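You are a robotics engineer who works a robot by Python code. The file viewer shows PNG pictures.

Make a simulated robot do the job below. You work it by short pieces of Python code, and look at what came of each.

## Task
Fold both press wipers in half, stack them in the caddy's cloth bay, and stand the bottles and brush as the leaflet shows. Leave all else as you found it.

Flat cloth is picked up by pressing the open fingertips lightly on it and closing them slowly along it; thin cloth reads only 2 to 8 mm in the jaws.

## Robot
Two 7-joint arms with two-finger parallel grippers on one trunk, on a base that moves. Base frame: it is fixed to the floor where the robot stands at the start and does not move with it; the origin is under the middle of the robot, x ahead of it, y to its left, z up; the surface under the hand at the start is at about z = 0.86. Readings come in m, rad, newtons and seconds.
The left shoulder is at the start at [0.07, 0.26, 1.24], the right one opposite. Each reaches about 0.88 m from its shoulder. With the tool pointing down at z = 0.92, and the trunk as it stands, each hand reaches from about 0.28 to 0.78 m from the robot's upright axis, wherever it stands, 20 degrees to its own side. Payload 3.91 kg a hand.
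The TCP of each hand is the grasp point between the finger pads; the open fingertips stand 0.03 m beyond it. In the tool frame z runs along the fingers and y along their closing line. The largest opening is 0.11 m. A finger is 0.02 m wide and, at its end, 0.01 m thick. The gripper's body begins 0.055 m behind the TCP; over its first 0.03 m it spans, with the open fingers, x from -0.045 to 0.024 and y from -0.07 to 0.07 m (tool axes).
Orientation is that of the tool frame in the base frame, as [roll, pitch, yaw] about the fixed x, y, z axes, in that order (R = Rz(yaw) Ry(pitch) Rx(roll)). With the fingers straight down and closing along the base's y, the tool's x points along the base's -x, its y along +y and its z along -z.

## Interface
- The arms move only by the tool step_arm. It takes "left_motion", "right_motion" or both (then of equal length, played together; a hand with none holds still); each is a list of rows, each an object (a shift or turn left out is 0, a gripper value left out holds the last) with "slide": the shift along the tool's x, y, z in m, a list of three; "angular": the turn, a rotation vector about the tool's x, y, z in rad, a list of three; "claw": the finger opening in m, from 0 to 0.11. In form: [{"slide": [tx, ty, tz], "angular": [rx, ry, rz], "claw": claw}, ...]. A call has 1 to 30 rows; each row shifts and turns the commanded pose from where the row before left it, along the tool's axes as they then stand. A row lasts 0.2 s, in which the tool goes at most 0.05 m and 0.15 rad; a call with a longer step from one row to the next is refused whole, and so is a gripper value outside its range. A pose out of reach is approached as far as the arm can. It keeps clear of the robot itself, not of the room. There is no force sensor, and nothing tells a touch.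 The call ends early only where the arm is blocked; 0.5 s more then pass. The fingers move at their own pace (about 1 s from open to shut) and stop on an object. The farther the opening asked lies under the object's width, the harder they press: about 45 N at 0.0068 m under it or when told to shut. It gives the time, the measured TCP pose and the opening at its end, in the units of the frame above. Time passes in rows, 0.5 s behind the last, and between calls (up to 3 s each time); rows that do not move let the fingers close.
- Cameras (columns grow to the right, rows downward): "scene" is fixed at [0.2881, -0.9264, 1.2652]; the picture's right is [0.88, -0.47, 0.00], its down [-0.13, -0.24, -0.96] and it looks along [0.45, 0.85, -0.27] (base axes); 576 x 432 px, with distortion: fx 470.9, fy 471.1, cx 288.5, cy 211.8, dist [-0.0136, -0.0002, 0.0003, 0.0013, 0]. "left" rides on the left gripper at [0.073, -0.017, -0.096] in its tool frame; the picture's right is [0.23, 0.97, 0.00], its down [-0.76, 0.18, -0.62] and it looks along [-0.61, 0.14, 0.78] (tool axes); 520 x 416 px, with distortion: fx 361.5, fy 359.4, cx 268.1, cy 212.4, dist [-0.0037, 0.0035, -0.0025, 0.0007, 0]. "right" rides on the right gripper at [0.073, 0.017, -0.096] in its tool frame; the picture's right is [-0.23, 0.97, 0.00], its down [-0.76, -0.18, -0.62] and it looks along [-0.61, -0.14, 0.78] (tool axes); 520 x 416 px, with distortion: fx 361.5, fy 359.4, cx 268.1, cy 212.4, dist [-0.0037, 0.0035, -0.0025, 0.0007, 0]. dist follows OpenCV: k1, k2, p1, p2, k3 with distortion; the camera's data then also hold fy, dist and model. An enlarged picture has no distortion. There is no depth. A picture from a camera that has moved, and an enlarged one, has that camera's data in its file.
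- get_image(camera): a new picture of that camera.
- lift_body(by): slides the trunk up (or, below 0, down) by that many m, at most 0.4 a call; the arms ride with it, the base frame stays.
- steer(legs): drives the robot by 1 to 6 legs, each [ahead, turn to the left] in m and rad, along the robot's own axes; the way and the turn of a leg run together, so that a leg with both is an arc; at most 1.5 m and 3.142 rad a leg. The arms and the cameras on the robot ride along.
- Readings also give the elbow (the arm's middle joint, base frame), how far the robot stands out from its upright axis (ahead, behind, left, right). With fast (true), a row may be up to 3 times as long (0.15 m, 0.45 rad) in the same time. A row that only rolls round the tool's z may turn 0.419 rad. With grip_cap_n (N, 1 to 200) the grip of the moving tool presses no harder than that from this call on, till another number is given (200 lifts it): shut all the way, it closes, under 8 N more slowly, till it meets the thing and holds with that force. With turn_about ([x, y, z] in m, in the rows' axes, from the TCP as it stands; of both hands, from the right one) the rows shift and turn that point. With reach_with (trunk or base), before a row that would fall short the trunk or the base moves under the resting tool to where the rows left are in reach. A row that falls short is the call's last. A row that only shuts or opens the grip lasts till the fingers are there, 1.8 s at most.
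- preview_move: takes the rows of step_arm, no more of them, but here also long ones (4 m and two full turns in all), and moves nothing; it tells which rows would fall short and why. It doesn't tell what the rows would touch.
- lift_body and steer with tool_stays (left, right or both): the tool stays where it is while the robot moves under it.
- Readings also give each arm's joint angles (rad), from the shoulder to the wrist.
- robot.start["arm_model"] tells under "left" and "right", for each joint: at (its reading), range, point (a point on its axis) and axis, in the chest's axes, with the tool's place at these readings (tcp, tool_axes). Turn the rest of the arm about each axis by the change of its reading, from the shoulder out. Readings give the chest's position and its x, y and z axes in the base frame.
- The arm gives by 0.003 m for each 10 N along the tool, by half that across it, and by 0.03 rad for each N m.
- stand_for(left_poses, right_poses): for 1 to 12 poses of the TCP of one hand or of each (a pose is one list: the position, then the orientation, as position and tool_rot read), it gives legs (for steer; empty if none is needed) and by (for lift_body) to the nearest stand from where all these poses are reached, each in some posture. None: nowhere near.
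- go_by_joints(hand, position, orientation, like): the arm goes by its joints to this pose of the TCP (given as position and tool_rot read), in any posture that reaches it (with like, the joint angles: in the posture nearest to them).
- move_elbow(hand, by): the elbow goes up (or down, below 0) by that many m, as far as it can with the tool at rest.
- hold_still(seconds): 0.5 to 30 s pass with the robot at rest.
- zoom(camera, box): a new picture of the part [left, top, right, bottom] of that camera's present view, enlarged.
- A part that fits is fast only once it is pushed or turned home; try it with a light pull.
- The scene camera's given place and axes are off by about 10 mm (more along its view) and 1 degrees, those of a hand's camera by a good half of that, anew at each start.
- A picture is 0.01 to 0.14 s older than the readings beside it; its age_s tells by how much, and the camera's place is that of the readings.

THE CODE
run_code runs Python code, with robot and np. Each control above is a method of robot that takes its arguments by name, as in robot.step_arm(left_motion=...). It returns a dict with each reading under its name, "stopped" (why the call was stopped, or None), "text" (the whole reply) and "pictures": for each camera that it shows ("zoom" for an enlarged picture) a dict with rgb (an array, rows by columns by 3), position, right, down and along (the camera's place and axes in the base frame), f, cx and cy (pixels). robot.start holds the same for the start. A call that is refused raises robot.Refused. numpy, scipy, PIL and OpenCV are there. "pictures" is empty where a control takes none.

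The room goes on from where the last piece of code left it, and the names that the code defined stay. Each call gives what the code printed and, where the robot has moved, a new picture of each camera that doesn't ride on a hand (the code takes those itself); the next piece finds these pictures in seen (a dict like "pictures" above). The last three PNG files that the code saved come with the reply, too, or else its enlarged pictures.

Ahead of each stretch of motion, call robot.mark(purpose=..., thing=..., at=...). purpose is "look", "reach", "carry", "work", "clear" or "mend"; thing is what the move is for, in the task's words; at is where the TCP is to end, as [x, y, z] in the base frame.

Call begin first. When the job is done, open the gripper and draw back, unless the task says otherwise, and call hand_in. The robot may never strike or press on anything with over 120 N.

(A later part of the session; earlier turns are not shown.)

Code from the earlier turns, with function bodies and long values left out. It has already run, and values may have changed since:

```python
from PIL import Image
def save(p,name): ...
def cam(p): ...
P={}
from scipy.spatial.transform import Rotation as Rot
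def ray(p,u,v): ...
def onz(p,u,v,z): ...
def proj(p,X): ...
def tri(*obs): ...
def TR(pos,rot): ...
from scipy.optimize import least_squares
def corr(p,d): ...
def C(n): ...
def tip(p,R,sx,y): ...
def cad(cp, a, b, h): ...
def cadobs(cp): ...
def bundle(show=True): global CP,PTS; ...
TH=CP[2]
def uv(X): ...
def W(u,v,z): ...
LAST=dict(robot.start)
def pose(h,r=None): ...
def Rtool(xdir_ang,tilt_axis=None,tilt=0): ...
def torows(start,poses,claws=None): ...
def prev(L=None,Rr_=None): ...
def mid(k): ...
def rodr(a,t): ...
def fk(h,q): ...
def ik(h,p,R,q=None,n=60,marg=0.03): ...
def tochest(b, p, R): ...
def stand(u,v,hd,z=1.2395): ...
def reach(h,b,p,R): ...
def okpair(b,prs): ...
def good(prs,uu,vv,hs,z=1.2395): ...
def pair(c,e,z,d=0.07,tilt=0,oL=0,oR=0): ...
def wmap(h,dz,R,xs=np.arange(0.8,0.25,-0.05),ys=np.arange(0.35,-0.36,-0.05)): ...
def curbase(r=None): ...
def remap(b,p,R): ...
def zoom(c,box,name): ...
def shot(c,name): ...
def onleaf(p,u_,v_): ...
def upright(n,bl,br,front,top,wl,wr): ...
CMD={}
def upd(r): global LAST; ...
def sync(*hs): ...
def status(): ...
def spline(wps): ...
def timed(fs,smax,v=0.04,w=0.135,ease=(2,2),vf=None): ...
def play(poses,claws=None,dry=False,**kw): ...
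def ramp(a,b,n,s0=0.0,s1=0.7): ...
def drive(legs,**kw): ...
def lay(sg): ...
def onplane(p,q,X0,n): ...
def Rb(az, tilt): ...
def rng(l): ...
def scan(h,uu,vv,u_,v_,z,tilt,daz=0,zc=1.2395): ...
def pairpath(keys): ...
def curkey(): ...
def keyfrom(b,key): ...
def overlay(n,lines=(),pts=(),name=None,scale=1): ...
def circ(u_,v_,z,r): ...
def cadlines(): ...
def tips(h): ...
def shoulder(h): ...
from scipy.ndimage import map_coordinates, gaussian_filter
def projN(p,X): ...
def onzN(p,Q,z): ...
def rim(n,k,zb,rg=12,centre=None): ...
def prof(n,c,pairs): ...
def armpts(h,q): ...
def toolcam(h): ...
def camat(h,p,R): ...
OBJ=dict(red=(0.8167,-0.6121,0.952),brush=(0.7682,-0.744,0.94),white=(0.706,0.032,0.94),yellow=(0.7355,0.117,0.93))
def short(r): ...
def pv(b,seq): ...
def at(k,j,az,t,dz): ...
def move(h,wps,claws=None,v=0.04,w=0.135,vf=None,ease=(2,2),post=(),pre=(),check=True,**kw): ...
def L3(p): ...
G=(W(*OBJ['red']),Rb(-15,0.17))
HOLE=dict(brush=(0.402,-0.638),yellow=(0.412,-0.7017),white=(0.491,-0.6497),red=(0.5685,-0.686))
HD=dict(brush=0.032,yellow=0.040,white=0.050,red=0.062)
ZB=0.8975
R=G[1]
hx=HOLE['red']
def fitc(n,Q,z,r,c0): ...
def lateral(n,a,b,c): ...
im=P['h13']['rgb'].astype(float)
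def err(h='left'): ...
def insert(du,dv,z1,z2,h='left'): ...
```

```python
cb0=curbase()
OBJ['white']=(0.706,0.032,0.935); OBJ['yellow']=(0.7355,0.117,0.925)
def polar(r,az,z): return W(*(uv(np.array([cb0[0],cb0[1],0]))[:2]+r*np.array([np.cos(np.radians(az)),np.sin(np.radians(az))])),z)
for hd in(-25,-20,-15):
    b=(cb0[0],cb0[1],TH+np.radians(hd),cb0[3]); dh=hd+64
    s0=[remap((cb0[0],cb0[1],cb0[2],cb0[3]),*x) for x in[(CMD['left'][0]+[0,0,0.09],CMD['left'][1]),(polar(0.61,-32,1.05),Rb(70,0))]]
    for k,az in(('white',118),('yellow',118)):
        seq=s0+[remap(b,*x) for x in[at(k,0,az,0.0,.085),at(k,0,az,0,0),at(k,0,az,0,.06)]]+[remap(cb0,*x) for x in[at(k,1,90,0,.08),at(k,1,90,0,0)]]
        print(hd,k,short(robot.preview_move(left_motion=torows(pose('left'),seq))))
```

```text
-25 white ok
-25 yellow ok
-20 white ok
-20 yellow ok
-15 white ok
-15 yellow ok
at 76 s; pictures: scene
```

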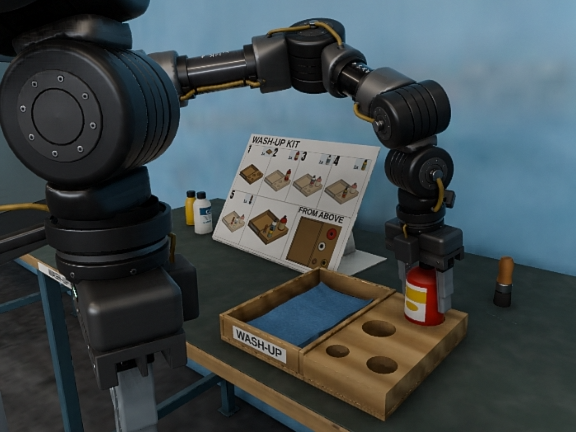

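```python
p,R=CMD['left']; upP=p-0.088*R[:,2]
robot.mark(purpose='clear',thing='red bottle',at=L3(polar(0.60,-31,1.05)))
ok=move('left',[(p-0.045*R[:,2],R),(upP,Rb(-5,0.15)),(polar(0.60,-31,1.05),Rb(68,0))],pre=[0.076],vf=lambda s:0.028 if s<2 else 0.04)
if ok:
    G=(W(*OBJ['white']),Rb(118,0)); PRE=(G[0]+[0,0,0.085],G[1])
    robot.mark(purpose='reach',thing='white bottle',at=L3(G[0]))
    drive([[0,float(np.radians(41))]]); status()
    p,R=CMD['left']
    move('left',[(W(0.675,-0.03,1.042),Rb(116,0)),PRE],claws=(0.076,0.068)); status()
    shot('left','l18'); zoom('scene',[150,110,290,250],'p21')
```

```text
16 rows: every row is in reach
left [ 0.635  -0.1409  1.0479] w 0.0763 err mm [0. 0. 0.] rot [0. 0. 0.] [2.084, 0.719, -2.133, 1.892, -1.253, 0.293, 1.841]
right [ 0.3602 -0.5959  1.0556] w 0.0176 err mm [0. 0. 0.] rot [0. 0. 0.] [2.054, 0.525, -1.93, 2.255, -1.227, 0.258, 2.482]
t 83.5 base [ 0.0504 -0.2506  1.2398] hd -21.8 [0.563, 0.284, 0.569, 0.499]
7 rows: every row is in reach
left [0.7069 0.0326 1.0212] w 0.0683 err mm [0.9 0.6 1.2] rot [-0.001 -0.001 -0.002] [2.098, 0.988, -2.297, 1.571, -1.295, 0.279, 1.386]
right [ 0.3612 -0.5948  1.0558] w 0.0176 err mm [1.  1.1 0.2] rot [0. 0. 0.] [2.051, 0.524, -1.93, 2.255, -1.225, 0.255, 2.482]
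t 85.2 base [ 0.0504 -0.2506  1.2411] hd -21.9 [0.561, 0.284, 0.643, 0.497]
at 85 s; pictures: scene, l18.png, p21.png
```

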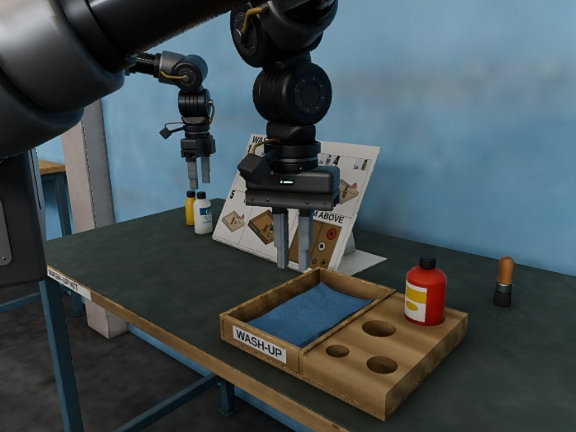

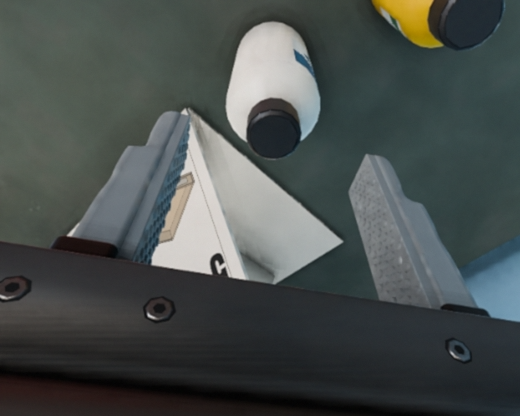

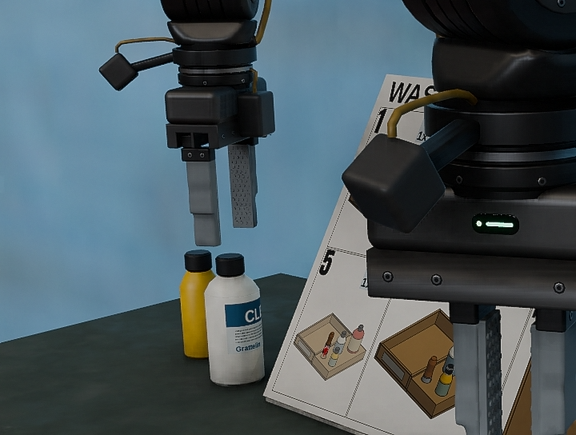

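```python
zoom('left',[190,10,380,165],'h14')
X,e=tri((C('l18'),273.5,134),(C('h10'),305,65)); print('white cap',uv(X),e)
X,e=tri((C('l18'),471,16),(C('h10'),225,56)); print('yellow cap',uv(X),e)
print(fitc('l18',[(226,102),(320,105),(233,127),(312,131)],0.939,0.024,OBJ['white'][:2]),fitc('l18',[(250,31),(271,21),(295,29)],0.863,0.024,OBJ['white'][:2]))
E1=onleaf(C('p21'),264,398); E2=onleaf(C('p21'),387,75); print(uv(E1),uv(E2),uv(onleaf(C('l18'),238,278)))
for z in(0.99,1.02,1.05): X=E1+(E2-E1)*(z-E1[2])/(E2[2]-E1[2]); print(z,G[1].T@(X-G[0]))
```

```text
white cap [0.7062 0.0334 0.9721] [0.0011, 0.0011]
yellow cap [0.7351 0.1174 0.9588] [0.0007, 0.0007]
(array([0.7069, 0.0324]), array([ 0.4, -0.1, -0.2,  0.3])) (array([0.7061, 0.0343]), array([-0.2,  0.2, -0.1]))
[ 0.6802 -0.0343  0.8626] [ 0.8167 -0.0608  1.1248] [ 0.7443 -0.0401  0.9848]
0.99 [-0.0889 -0.0014 -0.055 ]
1.02 [-0.0989  0.011  -0.085 ]
1.05 [-0.109   0.0234 -0.115 ]
at 85 s; pictures: h14.png
```

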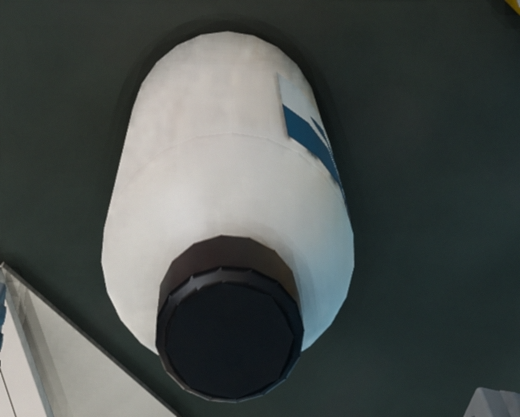

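```python
OBJ['white']=(0.706,0.0326,0.941); OBJ['yellow']=(0.7352,0.1172,0.925)
G=(W(*OBJ['white']),Rb(118,0))
robot.mark(purpose='reach',thing='white bottle',at=L3(G[0]))
move('left',[G],v=0.022,post=[0.0],grip_cap_n=25); status(); GR=pose('left')
shot('left','l19'); zoom('scene',[165,150,255,245],'p22')
```

```text
7 rows: every row is in reach
left [0.7068 0.0301 0.9415] w 0.0475 err mm [ 0.8 -2.5  0.5] rot [-0.001  0.    -0.002] [1.904, 0.993, -2.264, 1.545, -1.164, 0.19, 1.395]
right [ 0.3609 -0.5947  1.0559] w 0.0176 err mm [0.7 1.1 0.3] rot [0. 0. 0.] [2.059, 0.525, -1.927, 2.255, -1.229, 0.267, 2.482]
t 88.5 base [ 0.0504 -0.2506  1.2371] hd -21.9 [0.561, 0.284, 0.642, 0.498]
at 88 s; pictures: scene, l19.png, p22.png
```

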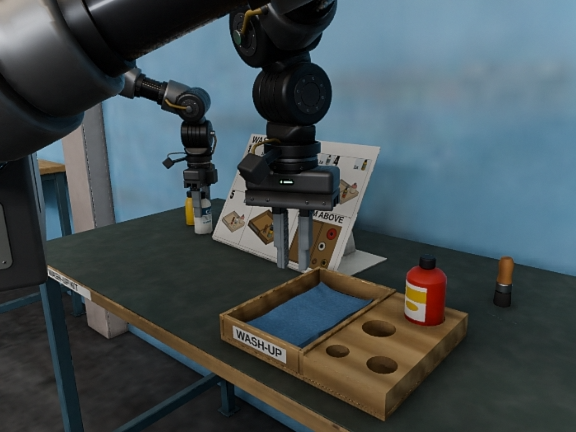

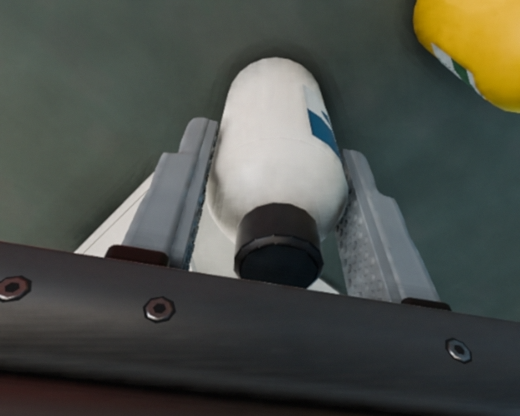

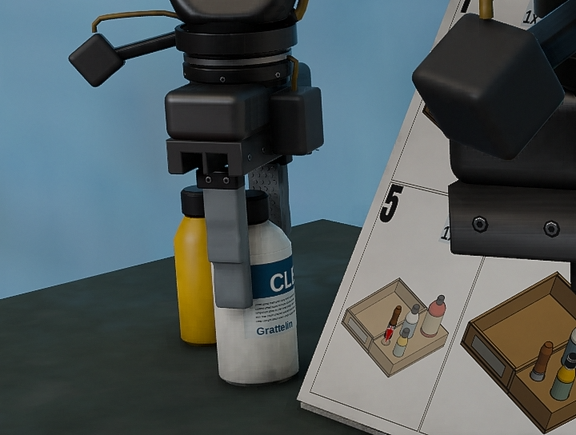

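```python
c,_=fitc('l19',[(232,82),(250,63),(274,57),(298,63),(316,82)],0.863,0.024,OBJ['white'][:2]); print(c,_)
off=GR[1].T@(W(*c,0.86)-GR[0]); print('foot in tool',off)
def over(k,R,gap): return (W(*HOLE[k],ZB+gap)-R@off,R)
cb0=curbase(); Rw=Rb(98,0); tgt=over('white',Rw,0.006)
robot.mark(purpose='carry',thing='white bottle',at=L3(over('white',Rw,-0.03)[0]))
wps=[(W(0.70,0.030,0.975),Rb(119,0)),(W(0.645,-0.03,1.005),Rb(124,0)),(polar(0.57,3,1.008),Rb(138,0))]
b=(cb0[0],cb0[1],cb0[2]-np.radians(42),cb0[3])
chk=short(robot.preview_move(left_motion=torows(pose('left'),wps+[remap(b,*tgt),remap(b,*over('white',Rw,-0.03))]))); print(chk)
if chk=='ok' and move('left',wps,v=0.035):
    drive([[0,float(np.radians(-41))]]); status()
    move('left',[(tgt[0]+[0,0,0.012],Rw),tgt],vf=lambda s:0.02 if s<1 else 0.01,ease=(1,1)); status()
    shot('left','l20'); zoom('left',[200,20,350,140],'h15'); zoom('scene',[345,285,415,345],'p23')
```

```text
[0.706  0.0329] [-0.2  0.1  0.   0.1 -0.2]
foot in tool [0.0029 0.0007 0.0815]
ok
12 rows: every row is in reach
left [ 0.4943 -0.6163  1.0088] w 0.0475 err mm [0. 0. 0.] rot [0. 0. 0.] [1.925, 0.545, -2.033, 1.833, -1.229, 0.22, 2.473]
right [ 0.0499 -0.7178  1.0555] w 0.0176 err mm [0. 0. 0.] rot [0. 0. 0.] [2.054, 0.525, -1.929, 2.255, -1.227, 0.26, 2.482]
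t 94.5 base [ 0.043  -0.2539  1.239 ] hd -64.0 [0.569, 0.284, 0.509, 0.497]
5 rows: every row is in reach
left [ 0.4892 -0.6538  0.9844] w 0.0475 err mm [-1.5 -1.1 -0.6] rot [0.002 0.003 0.   ] [1.852, 0.456, -2.037, 1.667, -1.21, 0.222, 2.449]
right [ 0.0496 -0.7181  1.0554] w 0.0176 err mm [-0.3 -0.3 -0.1] rot [-0.001 -0.002  0.   ] [2.054, 0.525, -1.929, 2.255, -1.227, 0.26, 2.482]
t 95.9 base [ 0.043  -0.2539  1.239 ] hd -64.0 [0.603, 0.284, 0.48, 0.498]
at 96 s; pictures: scene, l20.png, h15.png, p23.png
```

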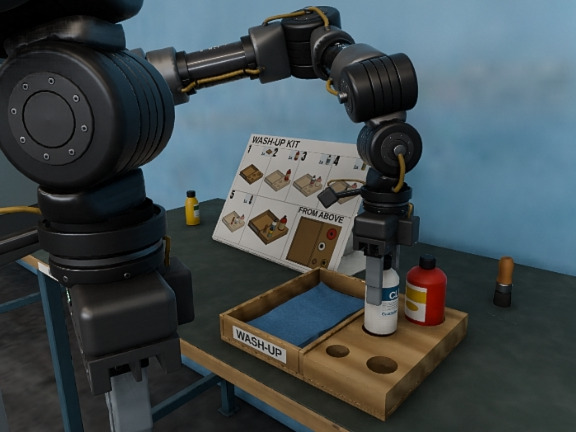

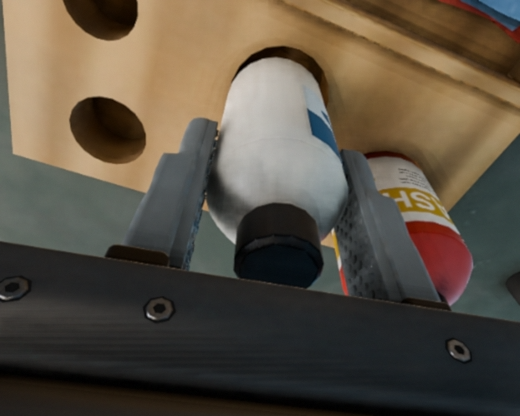

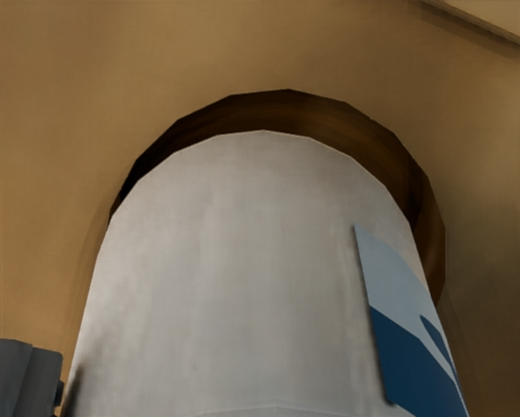

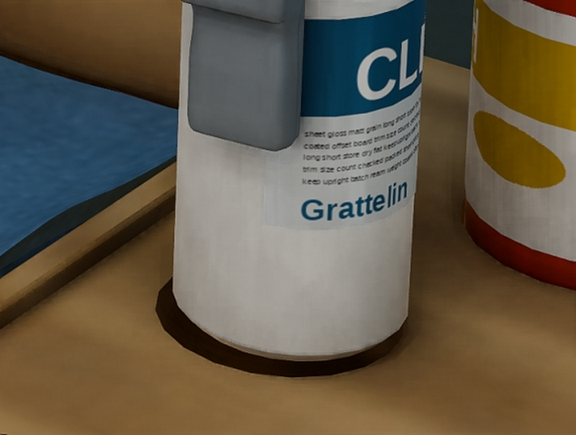

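```python
hx=HOLE['white']; zf=(pose('left')[0]+pose('left')[1]@off)[2]; print(zf)
a=fitc('h15',[(113,216),(139,180),(175,152),(218,134),(264,129),(310,137),(352,157),(386,186),(409,222)],zf+0.003,0.024,hx)
b_=fitc('h15',[(111,205),(136,158),(179,119),(231,95),(289,89),(345,101),(394,132),(429,176),(445,229),(445,284)],ZB,0.0251,hx)
print(a,b_,(b_[0]-a[0])*1000)
print('bottle',lateral('p23',(172.5,290),(408.5,300),hx),'hole',lateral('p23',(156,306),(404,335),hx), lateral('p23',(156,306),(156,306),hx))
```

```text
0.9029077946384041
(array([ 0.4901, -0.6536]), array([-0.2, -0. ,  0. ,  0.1,  0.1,  0. , -0. , -0. , -0.1])) (array([ 0.4918, -0.6507]), array([ 0.5,  0.3, -0. , -0.2, -0.2, -0.1, -0. ,  0.2,  0.1,  0.4])) [1.6938 2.9284]
bottle (np.float64(-2.57), np.float64(0.048), 'dir', 120) hole (np.float64(-0.61), np.float64(0.0507), 'dir', 120) (np.float64(24.74), np.float64(0.0), 'dir', 120)
at 96 s; pictures: none, as the robot has not moved
```

```python
def footcam(n,c,z):  # foot centre in camera axes
    p=C(n); M=np.array([p['right'],p['down'],p['along']]); return M@(W(*c,z)-p['position'])
def recheck(n,box,k,fc,az,half=65):
    zoom('left',box,n); p=C(n); F=uv(p['position']+np.array([p['right'],p['down'],p['along']]).T@fc)
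    rgb=P[n]['rgb'].astype(float); g=gaussian_filter(rgb[...,0],1.0); Q=[]
    for t in np.radians(az+np.linspace(-half,half,27)):
        rr=np.arange(HD[k]/2-0.0015,HD[k]/2+0.004,0.00005); xy=projN(p,[W(F[0]+r*np.cos(t),F[1]+r*np.sin(t),ZB) for r in rr])
        pr_=map_coordinates(g,xy[:,::-1].T,order=1); d=np.gradient(pr_); j=d.argmax()
        if d[j]>0.8 and 1<j<len(rr)-2: Q.append(xy[j])
    X=np.array([uv(x)[:2] for x in onzN(p,Q,ZB)]); s=least_squares(lambda a:np.linalg.norm(X-a,axis=1)-HD[k]/2,F[:2],loss='soft_l1',f_scale=0.0002)
    d=s.x-F[:2]; print('n',len(Q),'rms',round(np.sqrt(np.mean(s.fun**2))*1000,2),'need mm',(d*1000).round(2),'foot z',F[2].round(4)); return d,len(Q)
def nudge(du,dv,dz):
    p,R=CMD['left']; play({'left':[(p+W(du,dv,dz),R)]})
fc=footcam('h15',a[0],zf)
nudge(0.0016,0.0031,-0.0015)
d,nq=recheck('h16',[200,20,350,140],'white',fc,98); zoom('scene',[345,285,415,345],'p24')
if nq>12 and np.linalg.norm(d)<0.0008:
    z0=uv(CMD['left'][0])[2]; zc=ZB+off[2]
    ok=insert(d[0]*0.7,d[1]*0.7,zc-0.008,GR[0][2]+0.0065); status(); zoom('scene',[330,220,460,350],'p25')
```

```text
n 17 rms 0.72 need mm [ 0.46 -1.1 ] foot z 0.9033
at 97 s; pictures: scene, h16.png, p24.png
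```

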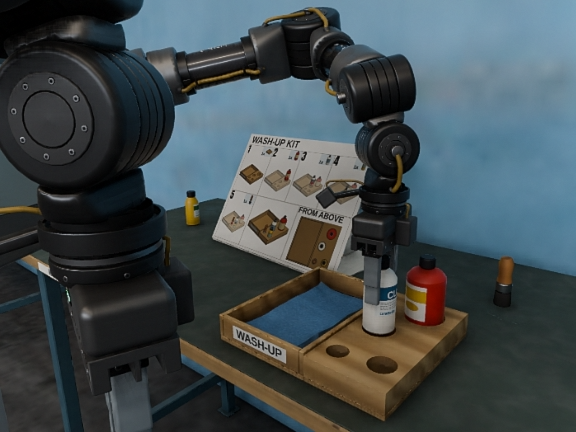

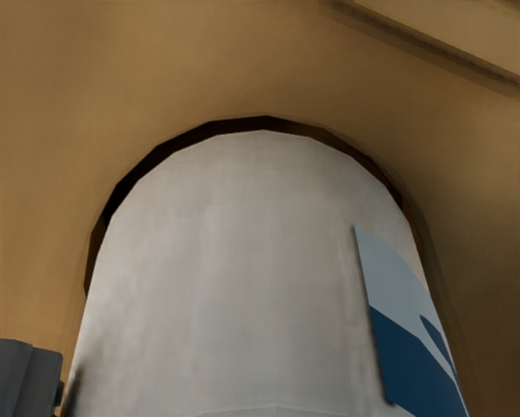

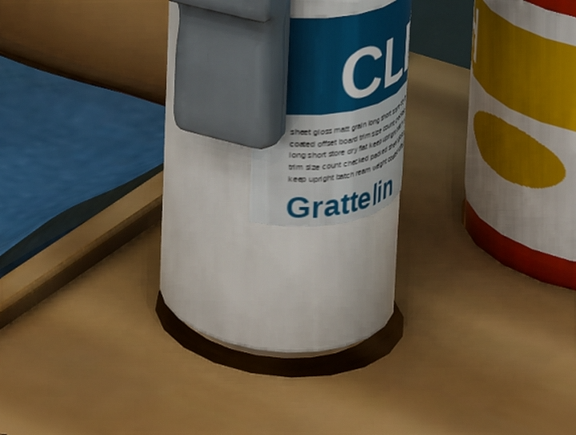

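```python
def footnow(n,fc):
    p=C(n); return uv(p['position']+np.array([p['right'],p['down'],p['along']]).T@fc)
F=footnow('h16',fc)
b_=fitc('h16',[(84,287),(91,234),(115,185),(157,146),(211,121),(266,115),(323,127),(370,156),(404,195)],ZB,0.0251,hx); d=b_[0]-F[:2]; print(b_,d*1000)
print('bottle',lateral('p24',(160,288),(395.5,300),hx),'hole',lateral('p24',(156,306),(404,318),hx))
if np.linalg.norm(d)<0.0011:
    zc=ZB+off[2]
    ok=insert(d[0]*0.6,d[1]*0.6,zc-0.008,GR[0][2]+0.0065); status(); zoom('scene',[330,220,460,350],'p25')
```

```text
(array([ 0.4907, -0.6499]), array([ 0.5,  0.2,  0.1, -0.2, -0.3, -0.2,  0. ,  0.2,  0.5])) [-0.0776 -1.4767]
bottle (np.float64(0.02), np.float64(0.0479), 'dir', 120) hole (np.float64(-0.53), np.float64(0.0505), 'dir', 120)
at 97 s; pictures: none, as the robot has not moved
```

```python
zc=ZB+off[2]
ok=insert(0.0,-0.0006,zc-0.007,GR[0][2]+0.0065); status(); zoom('scene',[330,220,460,350],'p25'); shot('left','l21')
```

```text
err [-0.3356 -1.6517  1.9033]
err [-0.3373 -1.1132  1.3   ]
left [ 0.492  -0.6513  0.9493] w 0.0475 err mm [-0.3 -1.1  1.3] rot [-0.     0.001  0.   ] [1.785, 0.461, -2.047, 1.655, -1.176, 0.161, 2.438]
right [ 0.0495 -0.7179  1.0556] w 0.0176 err mm [-0.4 -0.2  0.1] rot [-0.001 -0.002  0.   ] [2.054, 0.525, -1.929, 2.255, -1.227, 0.26, 2.482]
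t 98.6 base [ 0.043  -0.2539  1.2391] hd -64.0 [0.601, 0.284, 0.483, 0.498]
at 99 s; pictures: scene, p25.png, l21.png
```

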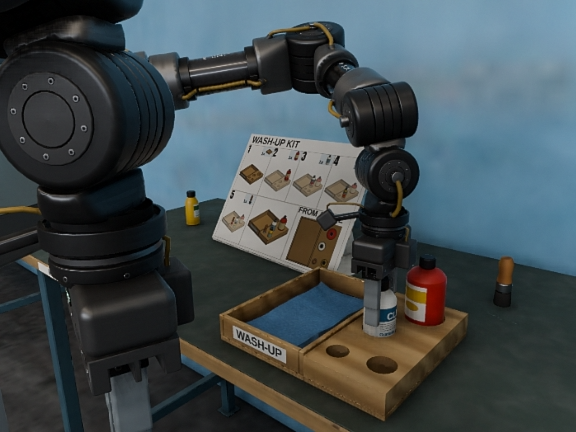

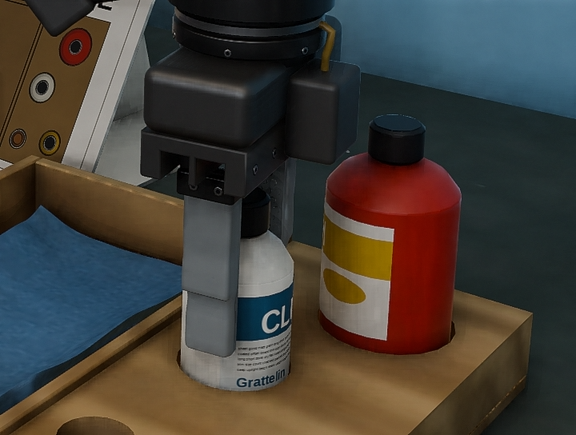

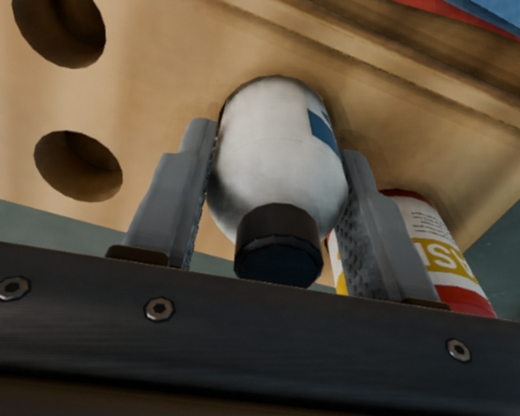

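```python
cb0=curbase(); p,R=CMD['left']; OBJ['yellow']=(0.7352,0.1175,0.931)
robot.mark(purpose='clear',thing='white bottle',at=L3(polar(0.60,-31,1.04)))
ok=move('left',[(p+[0,0,0.04],R),(p+[0,0,0.078],Rb(95,0)),(polar(0.60,-31,1.04),Rb(75,0))],pre=[0.061],vf=lambda s:0.028 if s<2 else 0.04)
if ok:
    G=(W(*OBJ['yellow']),Rb(118,0)); PRE=(G[0]+[0,0,0.078],G[1])
    robot.mark(purpose='reach',thing='yellow bottle',at=L3(G[0]))
    drive([[0,float(np.radians(41))]]); status()
    move('left',[(W(0.685,0.0,1.03),Rb(118,0)),PRE]); status()
    shot('left','l22'); zoom('left',[190,10,380,165],'h17'); zoom('scene',[160,150,240,240],'p26')
```

```text
9 rows: every row is in reach
left [ 0.6318 -0.1422  1.0398] w 0.0615 err mm [0. 0. 0.] rot [0. 0. 0.] [2.054, 0.733, -2.105, 1.908, -1.269, 0.269, 1.977]
right [ 0.3616 -0.5958  1.0537] w 0.0176 err mm [0. 0. 0.] rot [0. 0. 0.] [2.054, 0.525, -1.929, 2.253, -1.229, 0.262, 2.48]
t 104.0 base [ 0.0415 -0.2496  1.2387] hd -21.8 [0.556, 0.284, 0.572, 0.499]
10 rows: every row is in reach
left [0.735  0.1195 1.0098] w 0.0615 err mm [-0.2  2.   0.8] rot [-0.002  0.001 -0.006] [2.068, 1.042, -2.346, 1.288, -1.314, 0.328, 1.058]
right [ 0.3609 -0.597   1.0554] w 0.0176 err mm [-0.7 -1.2  1.7] rot [ 0.002  0.001 -0.003] [2.054, 0.525, -1.929, 2.253, -1.229, 0.26, 2.48]
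t 106.4 base [ 0.0415 -0.2496  1.2393] hd -21.8 [0.554, 0.284, 0.663, 0.498]
at 106 s; pictures: scene, l22.png, h17.png, p26.png
```

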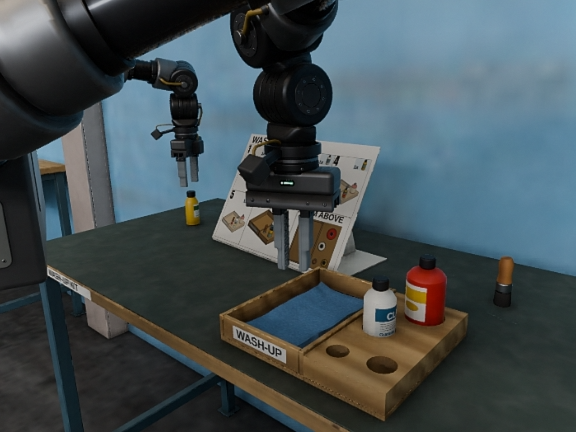

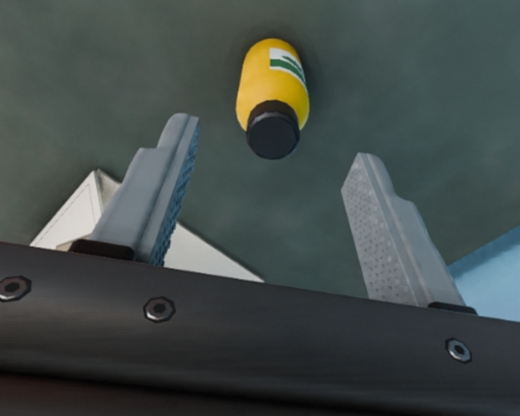

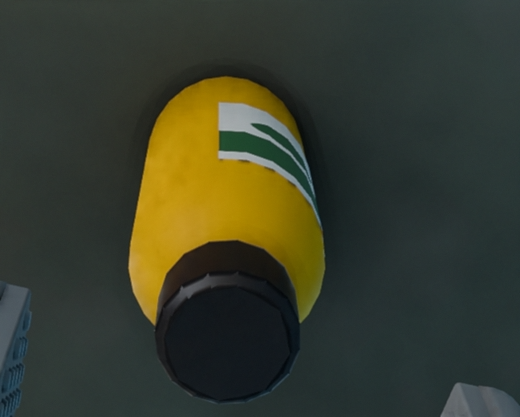

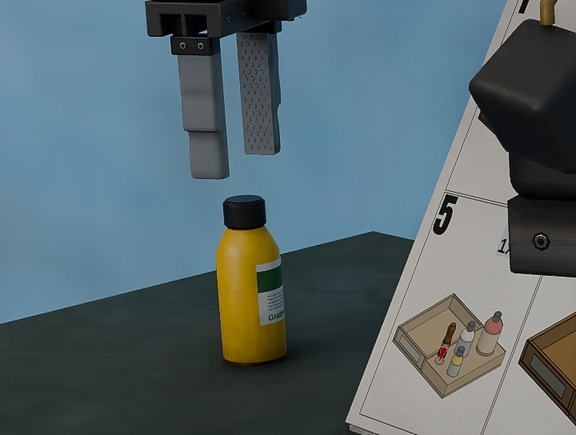

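```python
X,e=tri((C('h17'),226,345),(C('p26'),244,200)); print(uv(X),e)
c,rs=fitc('h17',[(129,260),(325,262),(135,292),(319,293)],0.9256,0.0187,OBJ['yellow'][:2]); print(c,rs)
c2,rs=fitc('h17',[(163,110),(188,86),(224,76),(259,84),(287,107)],0.863,0.0187,OBJ['yellow'][:2]); print(c2,rs)
c=(c+c2)/2
if np.linalg.norm(c-OBJ['yellow'][:2])<0.005:
    G=(W(*c,0.931),Rb(118,0))
    robot.mark(purpose='reach',thing='yellow bottle',at=L3(G[0]))
    move('left',[G],v=0.022,claws=(0.061,0.054),post=[0.0],grip_cap_n=25); status(); GR=pose('left')
    shot('left','l23'); zoom('left',[200,20,350,140],'h18')
```

```text
[0.7358 0.1171 0.9587] [0.0001, 0.0001]
[0.7366 0.1167] [0.4 0.3 0.1 0.1]
[0.7356 0.1179] [-0.   0.1  0.  -0.1  0. ]
7 rows: every row is in reach
left [0.7362 0.1184 0.9301] w 0.0361 err mm [ 0.   1.1 -0.9] rot [0.001 0.003 0.004] [1.812, 1.059, -2.204, 1.244, -1.208, 0.244, 1.066]
right [ 0.3608 -0.5972  1.0553] w 0.0176 err mm [-0.8 -1.4  1.6] rot [ 0.002  0.001 -0.003] [2.056, 0.525, -1.927, 2.253, -1.229, 0.264, 2.48]
t 109.3 base [ 0.0415 -0.2496  1.236 ] hd -21.8 [0.555, 0.284, 0.662, 0.498]
at 109 s; pictures: scene, l23.png, h18.png
```

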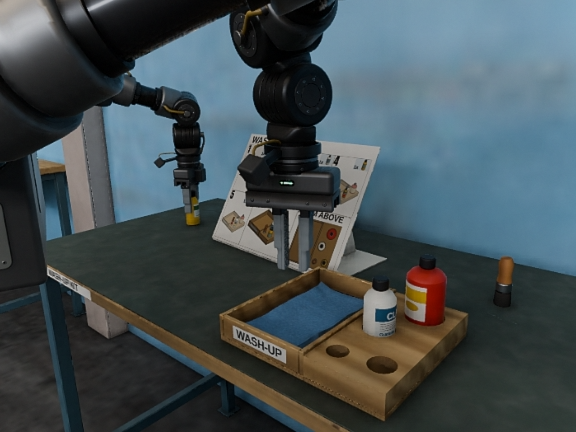

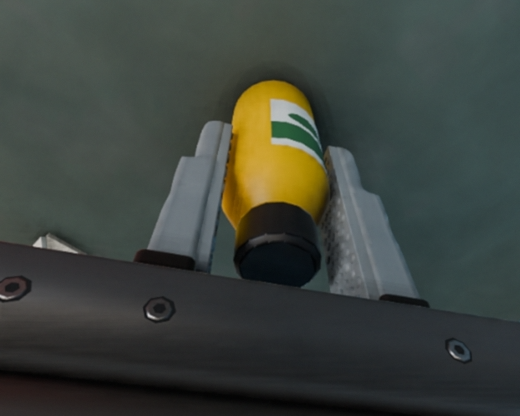

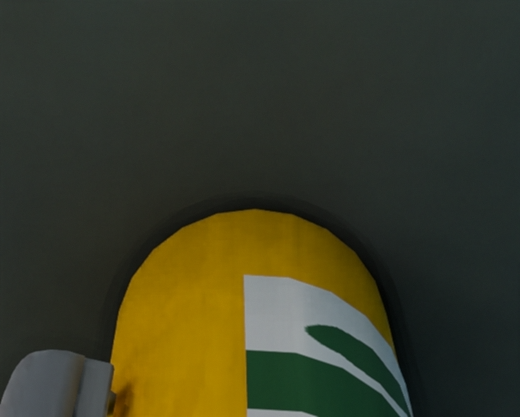

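```python
c,_=fitc('h18',[(128,285),(150,252),(182,228),(217,213),(255,208),(292,213),(325,228),(354,252),(375,284)],0.863,0.0187,OBJ['yellow'][:2]); print(c,_)
off=GR[1].T@(W(*c,0.86)-GR[0]); print('foot in tool',off)
ZB=0.8985
cb0=curbase(); Rw=Rb(98,0); tgt=over('yellow',Rw,0.006)
robot.mark(purpose='carry',thing='yellow bottle',at=L3(over('yellow',Rw,-0.03)[0]))
wps=[(W(0.728,0.112,0.965),Rb(118,0)),(W(0.635,0.0,1.0),Rb(122,0)),(polar(0.51,-1,1.0),Rb(138,0))]
b=(cb0[0],cb0[1],cb0[2]-np.radians(42),cb0[3])
chk=short(robot.preview_move(left_motion=torows(pose('left'),wps+[remap(b,*tgt),remap(b,*over('yellow',Rw,-0.03))]))); print(chk)
if chk=='ok' and move('left',wps,v=0.038):
    drive([[0,float(np.radians(-41))]]); status()
    move('left',[(W(0.402,-0.66,0.998),Rw),(tgt[0]+W(0,0.003,0.012),Rw),tgt],vf=lambda s:0.028 if s<2 else 0.01,ease=(1,1)); status()
    shot('left','l24'); zoom('left',[200,20,350,140],'h19'); zoom('scene',[350,325,415,385],'p27')
```

```text
[0.7368 0.1177] [ 0.   0.  -0.1 -0.   0.   0.1  0.  -0.  -0. ]
foot in tool [-0.001   0.0004  0.0701]
ok
15 rows: every row is in reach
left [ 0.4266 -0.5914  0.999 ] w 0.036 err mm [0. 0. 0.] rot [0. 0. 0.] [1.909, 0.454, -1.99, 2.025, -1.201, 0.159, 2.756]
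right [ 0.0577 -0.718   1.0559] w 0.0176 err mm [0. 0. 0.] rot [0. 0. 0.] [2.053, 0.525, -1.927, 2.253, -1.229, 0.258, 2.48]
t 115.3 base [ 0.0476 -0.2557  1.2395] hd -63.2 [0.519, 0.284, 0.475, 0.497]
7 rows: every row is in reach
left [ 0.4112 -0.699   0.977 ] w 0.036 err mm [-0.2  1.7  2.4] rot [ 0.001 -0.004  0.002] [1.824, 0.208, -2.035, 1.536, -1.171, 0.258, 2.566]
right [ 0.0573 -0.7187  1.056 ] w 0.0176 err mm [-0.4 -0.7  0.1] rot [-0.    -0.001 -0.   ] [2.053, 0.525, -1.927, 2.253, -1.229, 0.258, 2.48]
t 117.1 base [ 0.0476 -0.2557  1.239 ] hd -63.1 [0.61, 0.284, 0.387, 0.498]
at 117 s; pictures: scene, l24.png, h19.png, p27.png
```

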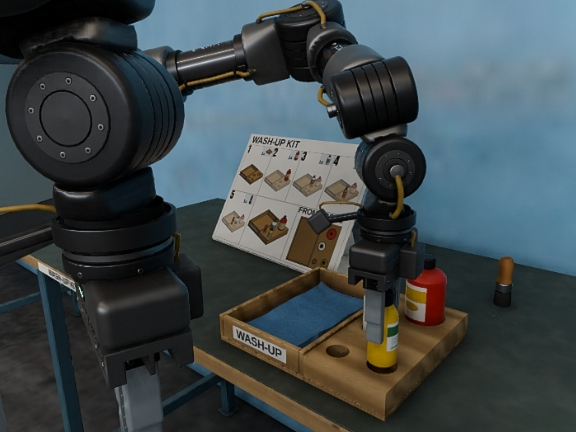

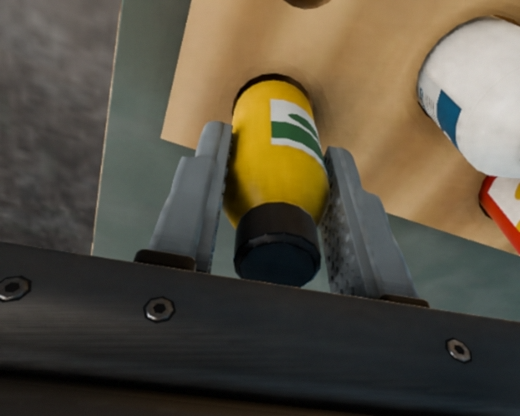

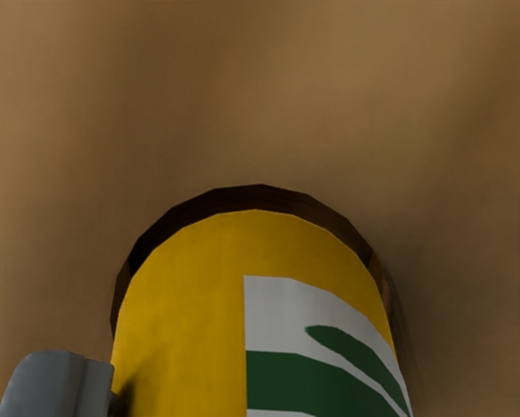

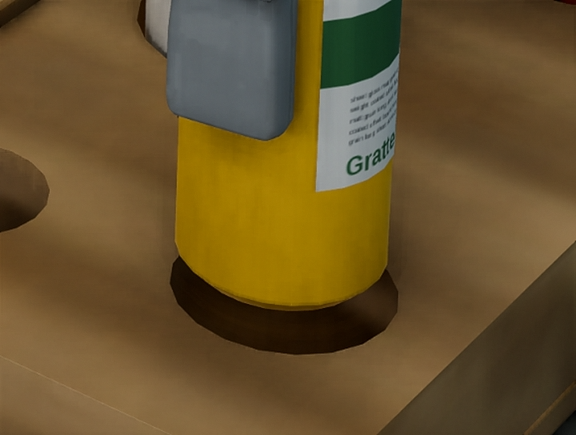

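```python
hx=HOLE['yellow']; zf=(pose('left')[0]+pose('left')[1]@off)[2]; print(zf)
a=fitc('h19',[(128,285),(150,252),(182,228),(217,213),(255,208),(292,213),(325,228),(354,252),(375,284)],zf+0.003,0.0182,hx)
b_=fitc('h19',[(110,319),(116,276),(137,238),(171,207),(214,188),(259,184),(303,192),(344,217),(376,253)],ZB,0.0200,hx)
dh=(b_[0]-a[0]); print(a,b_,dh*1000)
lb=lateral('p27',(175,238),(388,256),hx); lh=lateral('p27',(170.5,280),(399,298),hx); print('bottle',lb,'hole',lh)
n_=np.array([np.cos(np.radians(lb[3])),np.sin(np.radians(lb[3]))]); ds=(lh[0]-lb[0])/1000; my=np.array([np.cos(np.radians(-5)),np.sin(np.radians(-5))])
d=np.linalg.solve(np.array([n_,my]),[ds,dh@my]); print('combined',d*1000)
if np.linalg.norm(d)<0.0014:
    ok=insert(d[0],d[1],ZB+off[2]-0.008,GR[0][2]+0.0065); status(); zoom('scene',[330,250,460,385],'p28'); shot('left','l25')
```

```text
0.9069045251793403
(array([ 0.4098, -0.6996]), array([ 0.1,  0.1, -0.1, -0.1, -0. ,  0.1,  0. ,  0. ,  0. ])) (array([ 0.4106, -0.7017]), array([ 0.1,  0.2,  0. , -0.1, -0.1, -0.2,  0. , -0. ,  0.4])) [ 0.7367 -2.167 ]
bottle (np.float64(0.42), np.float64(0.0379), 'dir', 119) hole (np.float64(-0.4), np.float64(0.0407), 'dir', 119)
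combined [ 0.8873 -0.4457]
err [-1.575  -0.3311  1.7027]
err [-3.0414 -0.503   2.5   ]
left [ 0.4093 -0.7017  0.9391] w 0.036 err mm [-3.  -0.5  2.5] rot [ 0.001 -0.006  0.002] [1.752, 0.199, -2.053, 1.503, -1.141, 0.204, 2.552]
right [ 0.0571 -0.7189  1.056 ] w 0.0176 err mm [-0.6 -0.9  0.1] rot [-0.    -0.001 -0.   ] [2.053, 0.525, -1.927, 2.253, -1.229, 0.258, 2.48]
t 119.2 base [ 0.0476 -0.2557  1.239 ] hd -63.1 [0.61, 0.284, 0.384, 0.498]
at 119 s; pictures: scene, p28.png, l25.png
```

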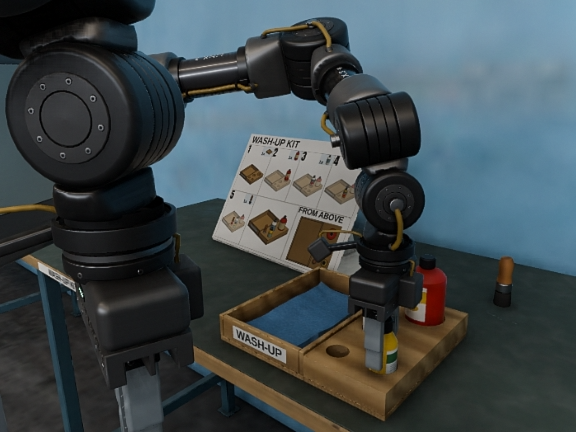

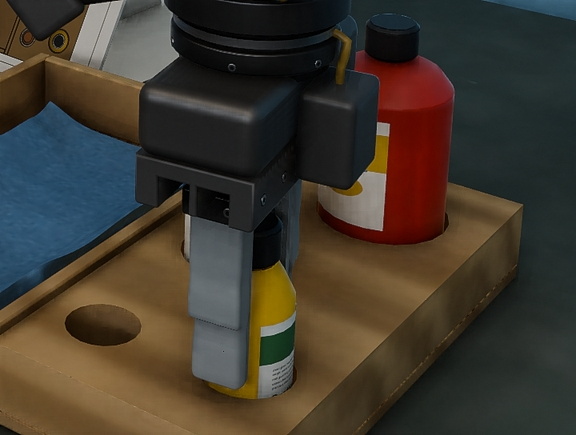

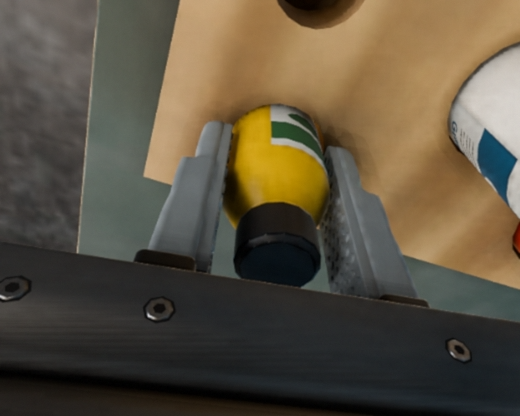

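```python
p,R=CMD['left']; OBJ['brush']=(0.7722,-0.7437,0.935)
G=(W(*OBJ['brush']),Rb(-38,0.44)); PRE=(G[0]-0.06*G[1][:,2],G[1])
wps=[(p+[0,0,0.04],R),(p+W(0.004,0,0.078),Rb(92,0.0)),(W(0.50,-0.725,1.052),Rb(45,0.08)),(W(0.66,-0.735,1.045),Rb(-10,0.28)),PRE]
off0=np.array([0,0,0.]); Rp=Rb(-50,0.44)
chk=short(robot.preview_move(left_motion=torows(pose('left'),wps+[G,(G[0]+[0,0,.06],G[1]),(W(0.62,-0.68,1.09),Rp),(W(*HOLE['brush'],1.06),Rp),(W(*HOLE['brush'],0.942),Rp)]))); print(chk)
if chk=='ok':
    robot.mark(purpose='clear',thing='yellow bottle',at=L3(wps[1][0]))
    sv,ps=timed({'left':spline([CMD['left']]+wps)},len(wps),vf=lambda s:0.028 if s<2 else 0.04,w=0.14)
    ps['left']=[CMD['left']]+ps['left']; n=len(ps['left']); print(n)
    robot.mark(purpose='reach',thing='brush',at=L3(G[0]))
    play(ps,{'left':[0.05]+[None]*(n-1)}); status()
    shot('left','l26'); zoom('left',[190,20,380,175],'h20'); zoom('scene',[440,190,560,320],'p29')
```

```text
ok
23
left [ 0.7499 -0.7275  0.9903] w 0.0502 err mm [-2.2  0.5  1. ] rot [ 0.002 -0.009  0.005] [1.77, 0.485, -2.192, 0.986, -0.972, 0.051, -0.546]
right [ 0.0572 -0.7186  1.0561] w 0.0176 err mm [-0.4 -0.6  0.2] rot [-0.    -0.001 -0.   ] [2.051, 0.525, -1.929, 2.253, -1.229, 0.255, 2.48]
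t 124.5 base [ 0.0476 -0.2557  1.24  ] hd -63.1 [0.773, 0.284, 0.495, 0.498]
at 125 s; pictures: scene, l26.png, h20.png, p29.png
```

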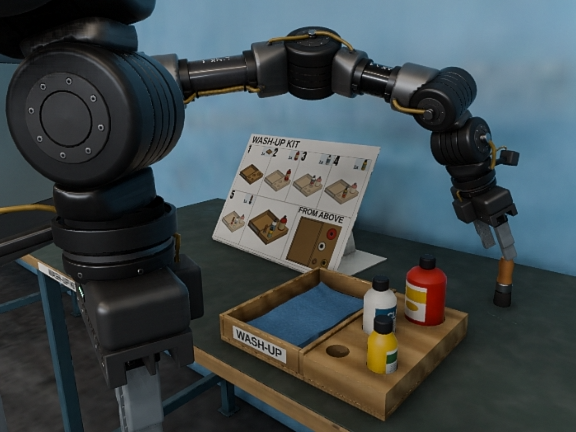

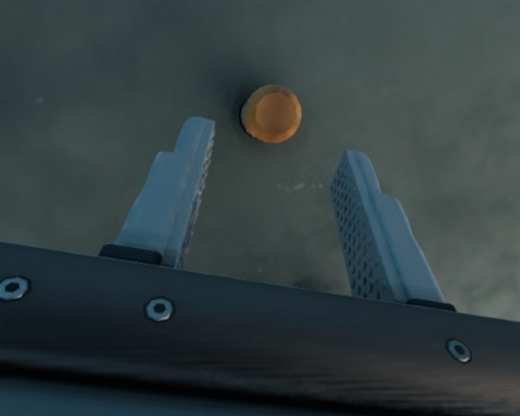

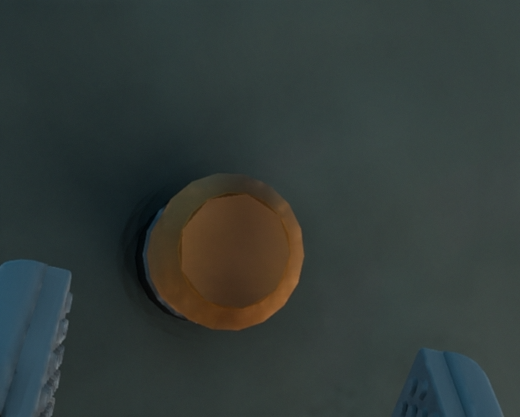

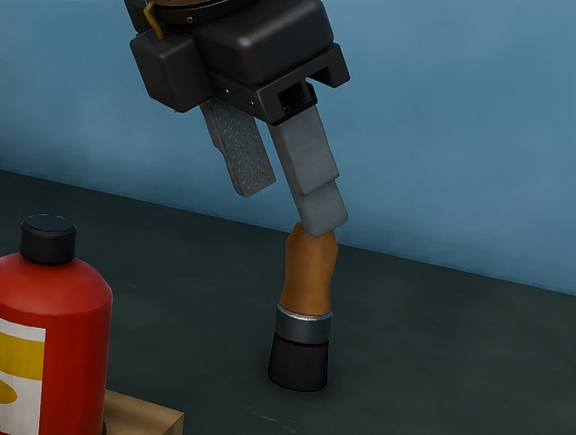

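```python
c=uv(onz(C('h20'),225.5,252,0.9375))[:2]; print(c,uv(onz(C('h20'),235,251,0.948)),uv(tri((C('h20'),235,251),(C('h9'),307,54))[0]))
e_=err(); print(e_)
if np.linalg.norm(c-OBJ['brush'][:2])<0.006:
    G=(W(c[0]+0.0008,c[1],0.934),Rb(-38,0.44))
    robot.mark(purpose='reach',thing='brush',at=L3(G[0]))
    move('left',[G],v=0.018,claws=(0.05,0.042),post=[0.0],grip_cap_n=25); status(); GR=pose('left')
    shot('left','l27'); zoom('left',[200,60,350,200],'h21'); zoom('scene',[465,230,545,315],'p30')
```

```text
[ 0.7741 -0.7429] [ 0.7737 -0.7432  0.948 ] [ 0.7735 -0.7429  0.9464]
[-0.0022  0.0005  0.001 ]
7 rows: every row is in reach
left [ 0.7732 -0.7416  0.9373] w 0.0252 err mm [-1.7  1.3  3.3] rot [ 0.    -0.006  0.002] [1.618, 0.393, -2.229, 0.688, -0.867, 0.164, -0.642]
right [ 0.057  -0.7186  1.056 ] w 0.0176 err mm [-0.7 -0.6  0.1] rot [-0.    -0.001 -0.   ] [2.051, 0.525, -1.929, 2.253, -1.229, 0.255, 2.48]
t 127.3 base [ 0.0475 -0.2558  1.2401] hd -63.1 [0.794, 0.284, 0.478, 0.498]
at 127 s; pictures: scene, l27.png, h21.png, p30.png
```

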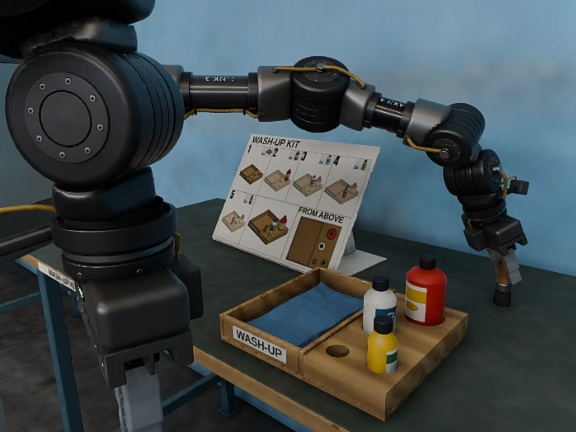

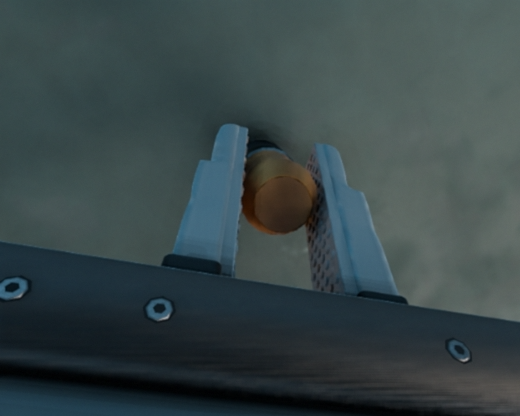

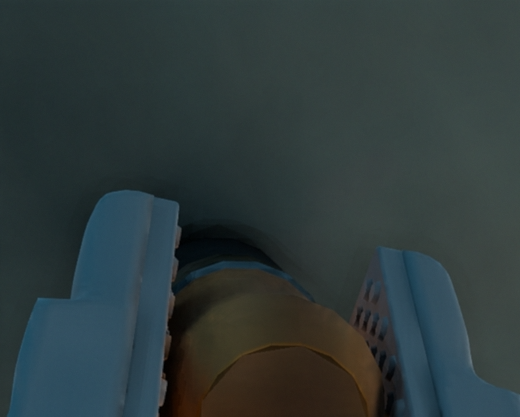

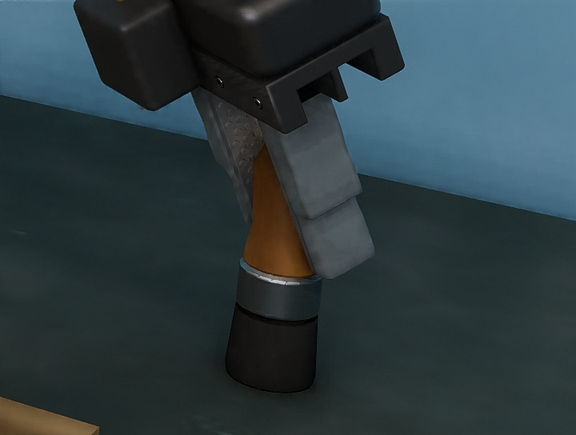

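```python
off=GR[1].T@(W(0.7738,-0.7425,0.86)-GR[0]); print(off)
Rp=Rot.from_euler('z',np.radians(-12)).as_matrix()@G[1]; tgt=over('brush',Rp,0.005); hx=HOLE['brush']
p,R=CMD['left']
wps=[(p+W(-0.012,0.006,0.06),R),(W(0.67,-0.70,1.085),Rb(-42,0.44)),(W(0.48,-0.648,1.09),Rp),(tgt[0]+W(0.003,0.002,0.07),Rp),(tgt[0]+[0,0,0.015],Rp),tgt]
robot.mark(purpose='carry',thing='brush',at=L3(over('brush',Rp,-0.03)[0]))
move('left',wps,vf=lambda s:0.038 if s<4 else(0.025 if s<5 else 0.01),ease=(2,1)); status()
shot('left','l28'); zoom('left',[200,60,350,200],'h22'); zoom('scene',[308,315,373,368],'p31')
```

```text
[-0.0324  0.0006  0.0702]
19 rows: every row is in reach
left [ 0.3999 -0.6371  0.9815] w 0.0252 err mm [-2.2  0.   0.7] rot [ 0.002 -0.004  0.003] [1.934, 0.183, -2.14, 2.121, -1.196, -0.316, 0.543]
right [ 0.0571 -0.7189  1.0559] w 0.0176 err mm [-0.6 -0.9  0. ] rot [-0.    -0.001 -0.   ] [2.051, 0.525, -1.929, 2.255, -1.229, 0.255, 2.48]
t 131.5 base [ 0.0476 -0.2557  1.24  ] hd -63.1 [0.539, 0.284, 0.381, 0.498]
at 132 s; pictures: scene, l28.png, h22.png, p31.png
```

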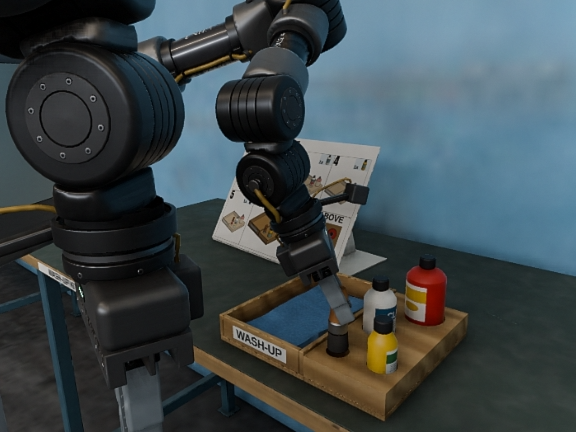

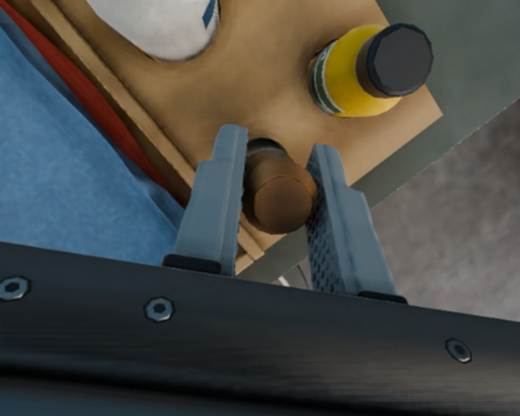

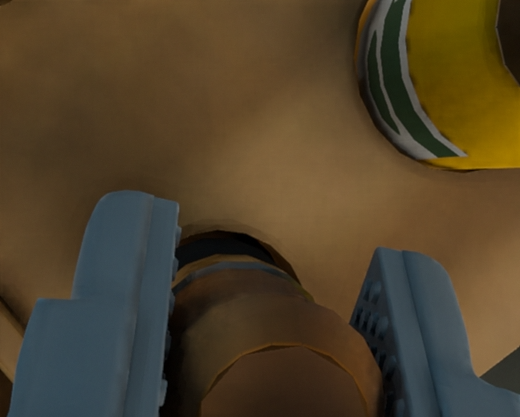

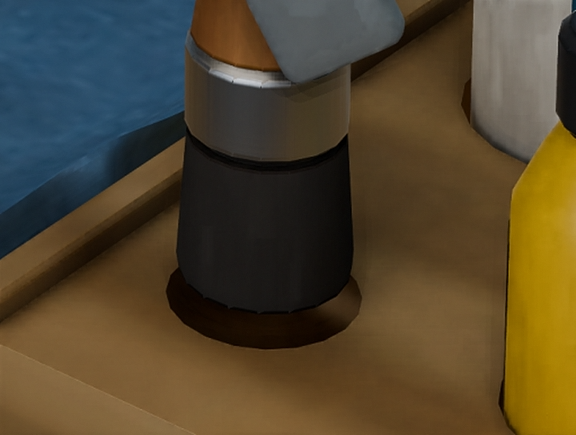

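```python
zoom('left',[235,120,305,176],'h23')
im=P['h23']['rgb'].astype(float); Image.fromarray(np.clip(255*(im/110)**0.55,0,255).astype('uint8')).save('enh.png')
zf=(pose('left')[0]+pose('left')[1]@off)[2]; print(zf)
lb=lateral('p31',(176.5,250),(353,260),hx); lh=lateral('p31',(166,292),(361,300),hx); print('brush',lb,'hole',lh)
print(fitc('p31',[(179,268),(200,296),(235,309),(275,314),(315,307),(345,287)],zf,0.0146,hx),fitc('p31',[(168,303),(196,333),(240,347),(290,347),(335,335),(358,314)],ZB,0.0161,hx))
```

```text
0.9041965671194303
brush (np.float64(-0.08), np.float64(0.0295), 'dir', 125) hole (np.float64(0.09), np.float64(0.0327), 'dir', 125)
(array([ 0.3997, -0.6398]), array([-0.2,  0.1, -0.1,  0.1,  0. , -0.2])) (array([ 0.3995, -0.6396]), array([ 0.1,  0.2,  0. , -0.4,  0.1,  0.3]))
at 132 s; pictures: h23.png, enh.png
```

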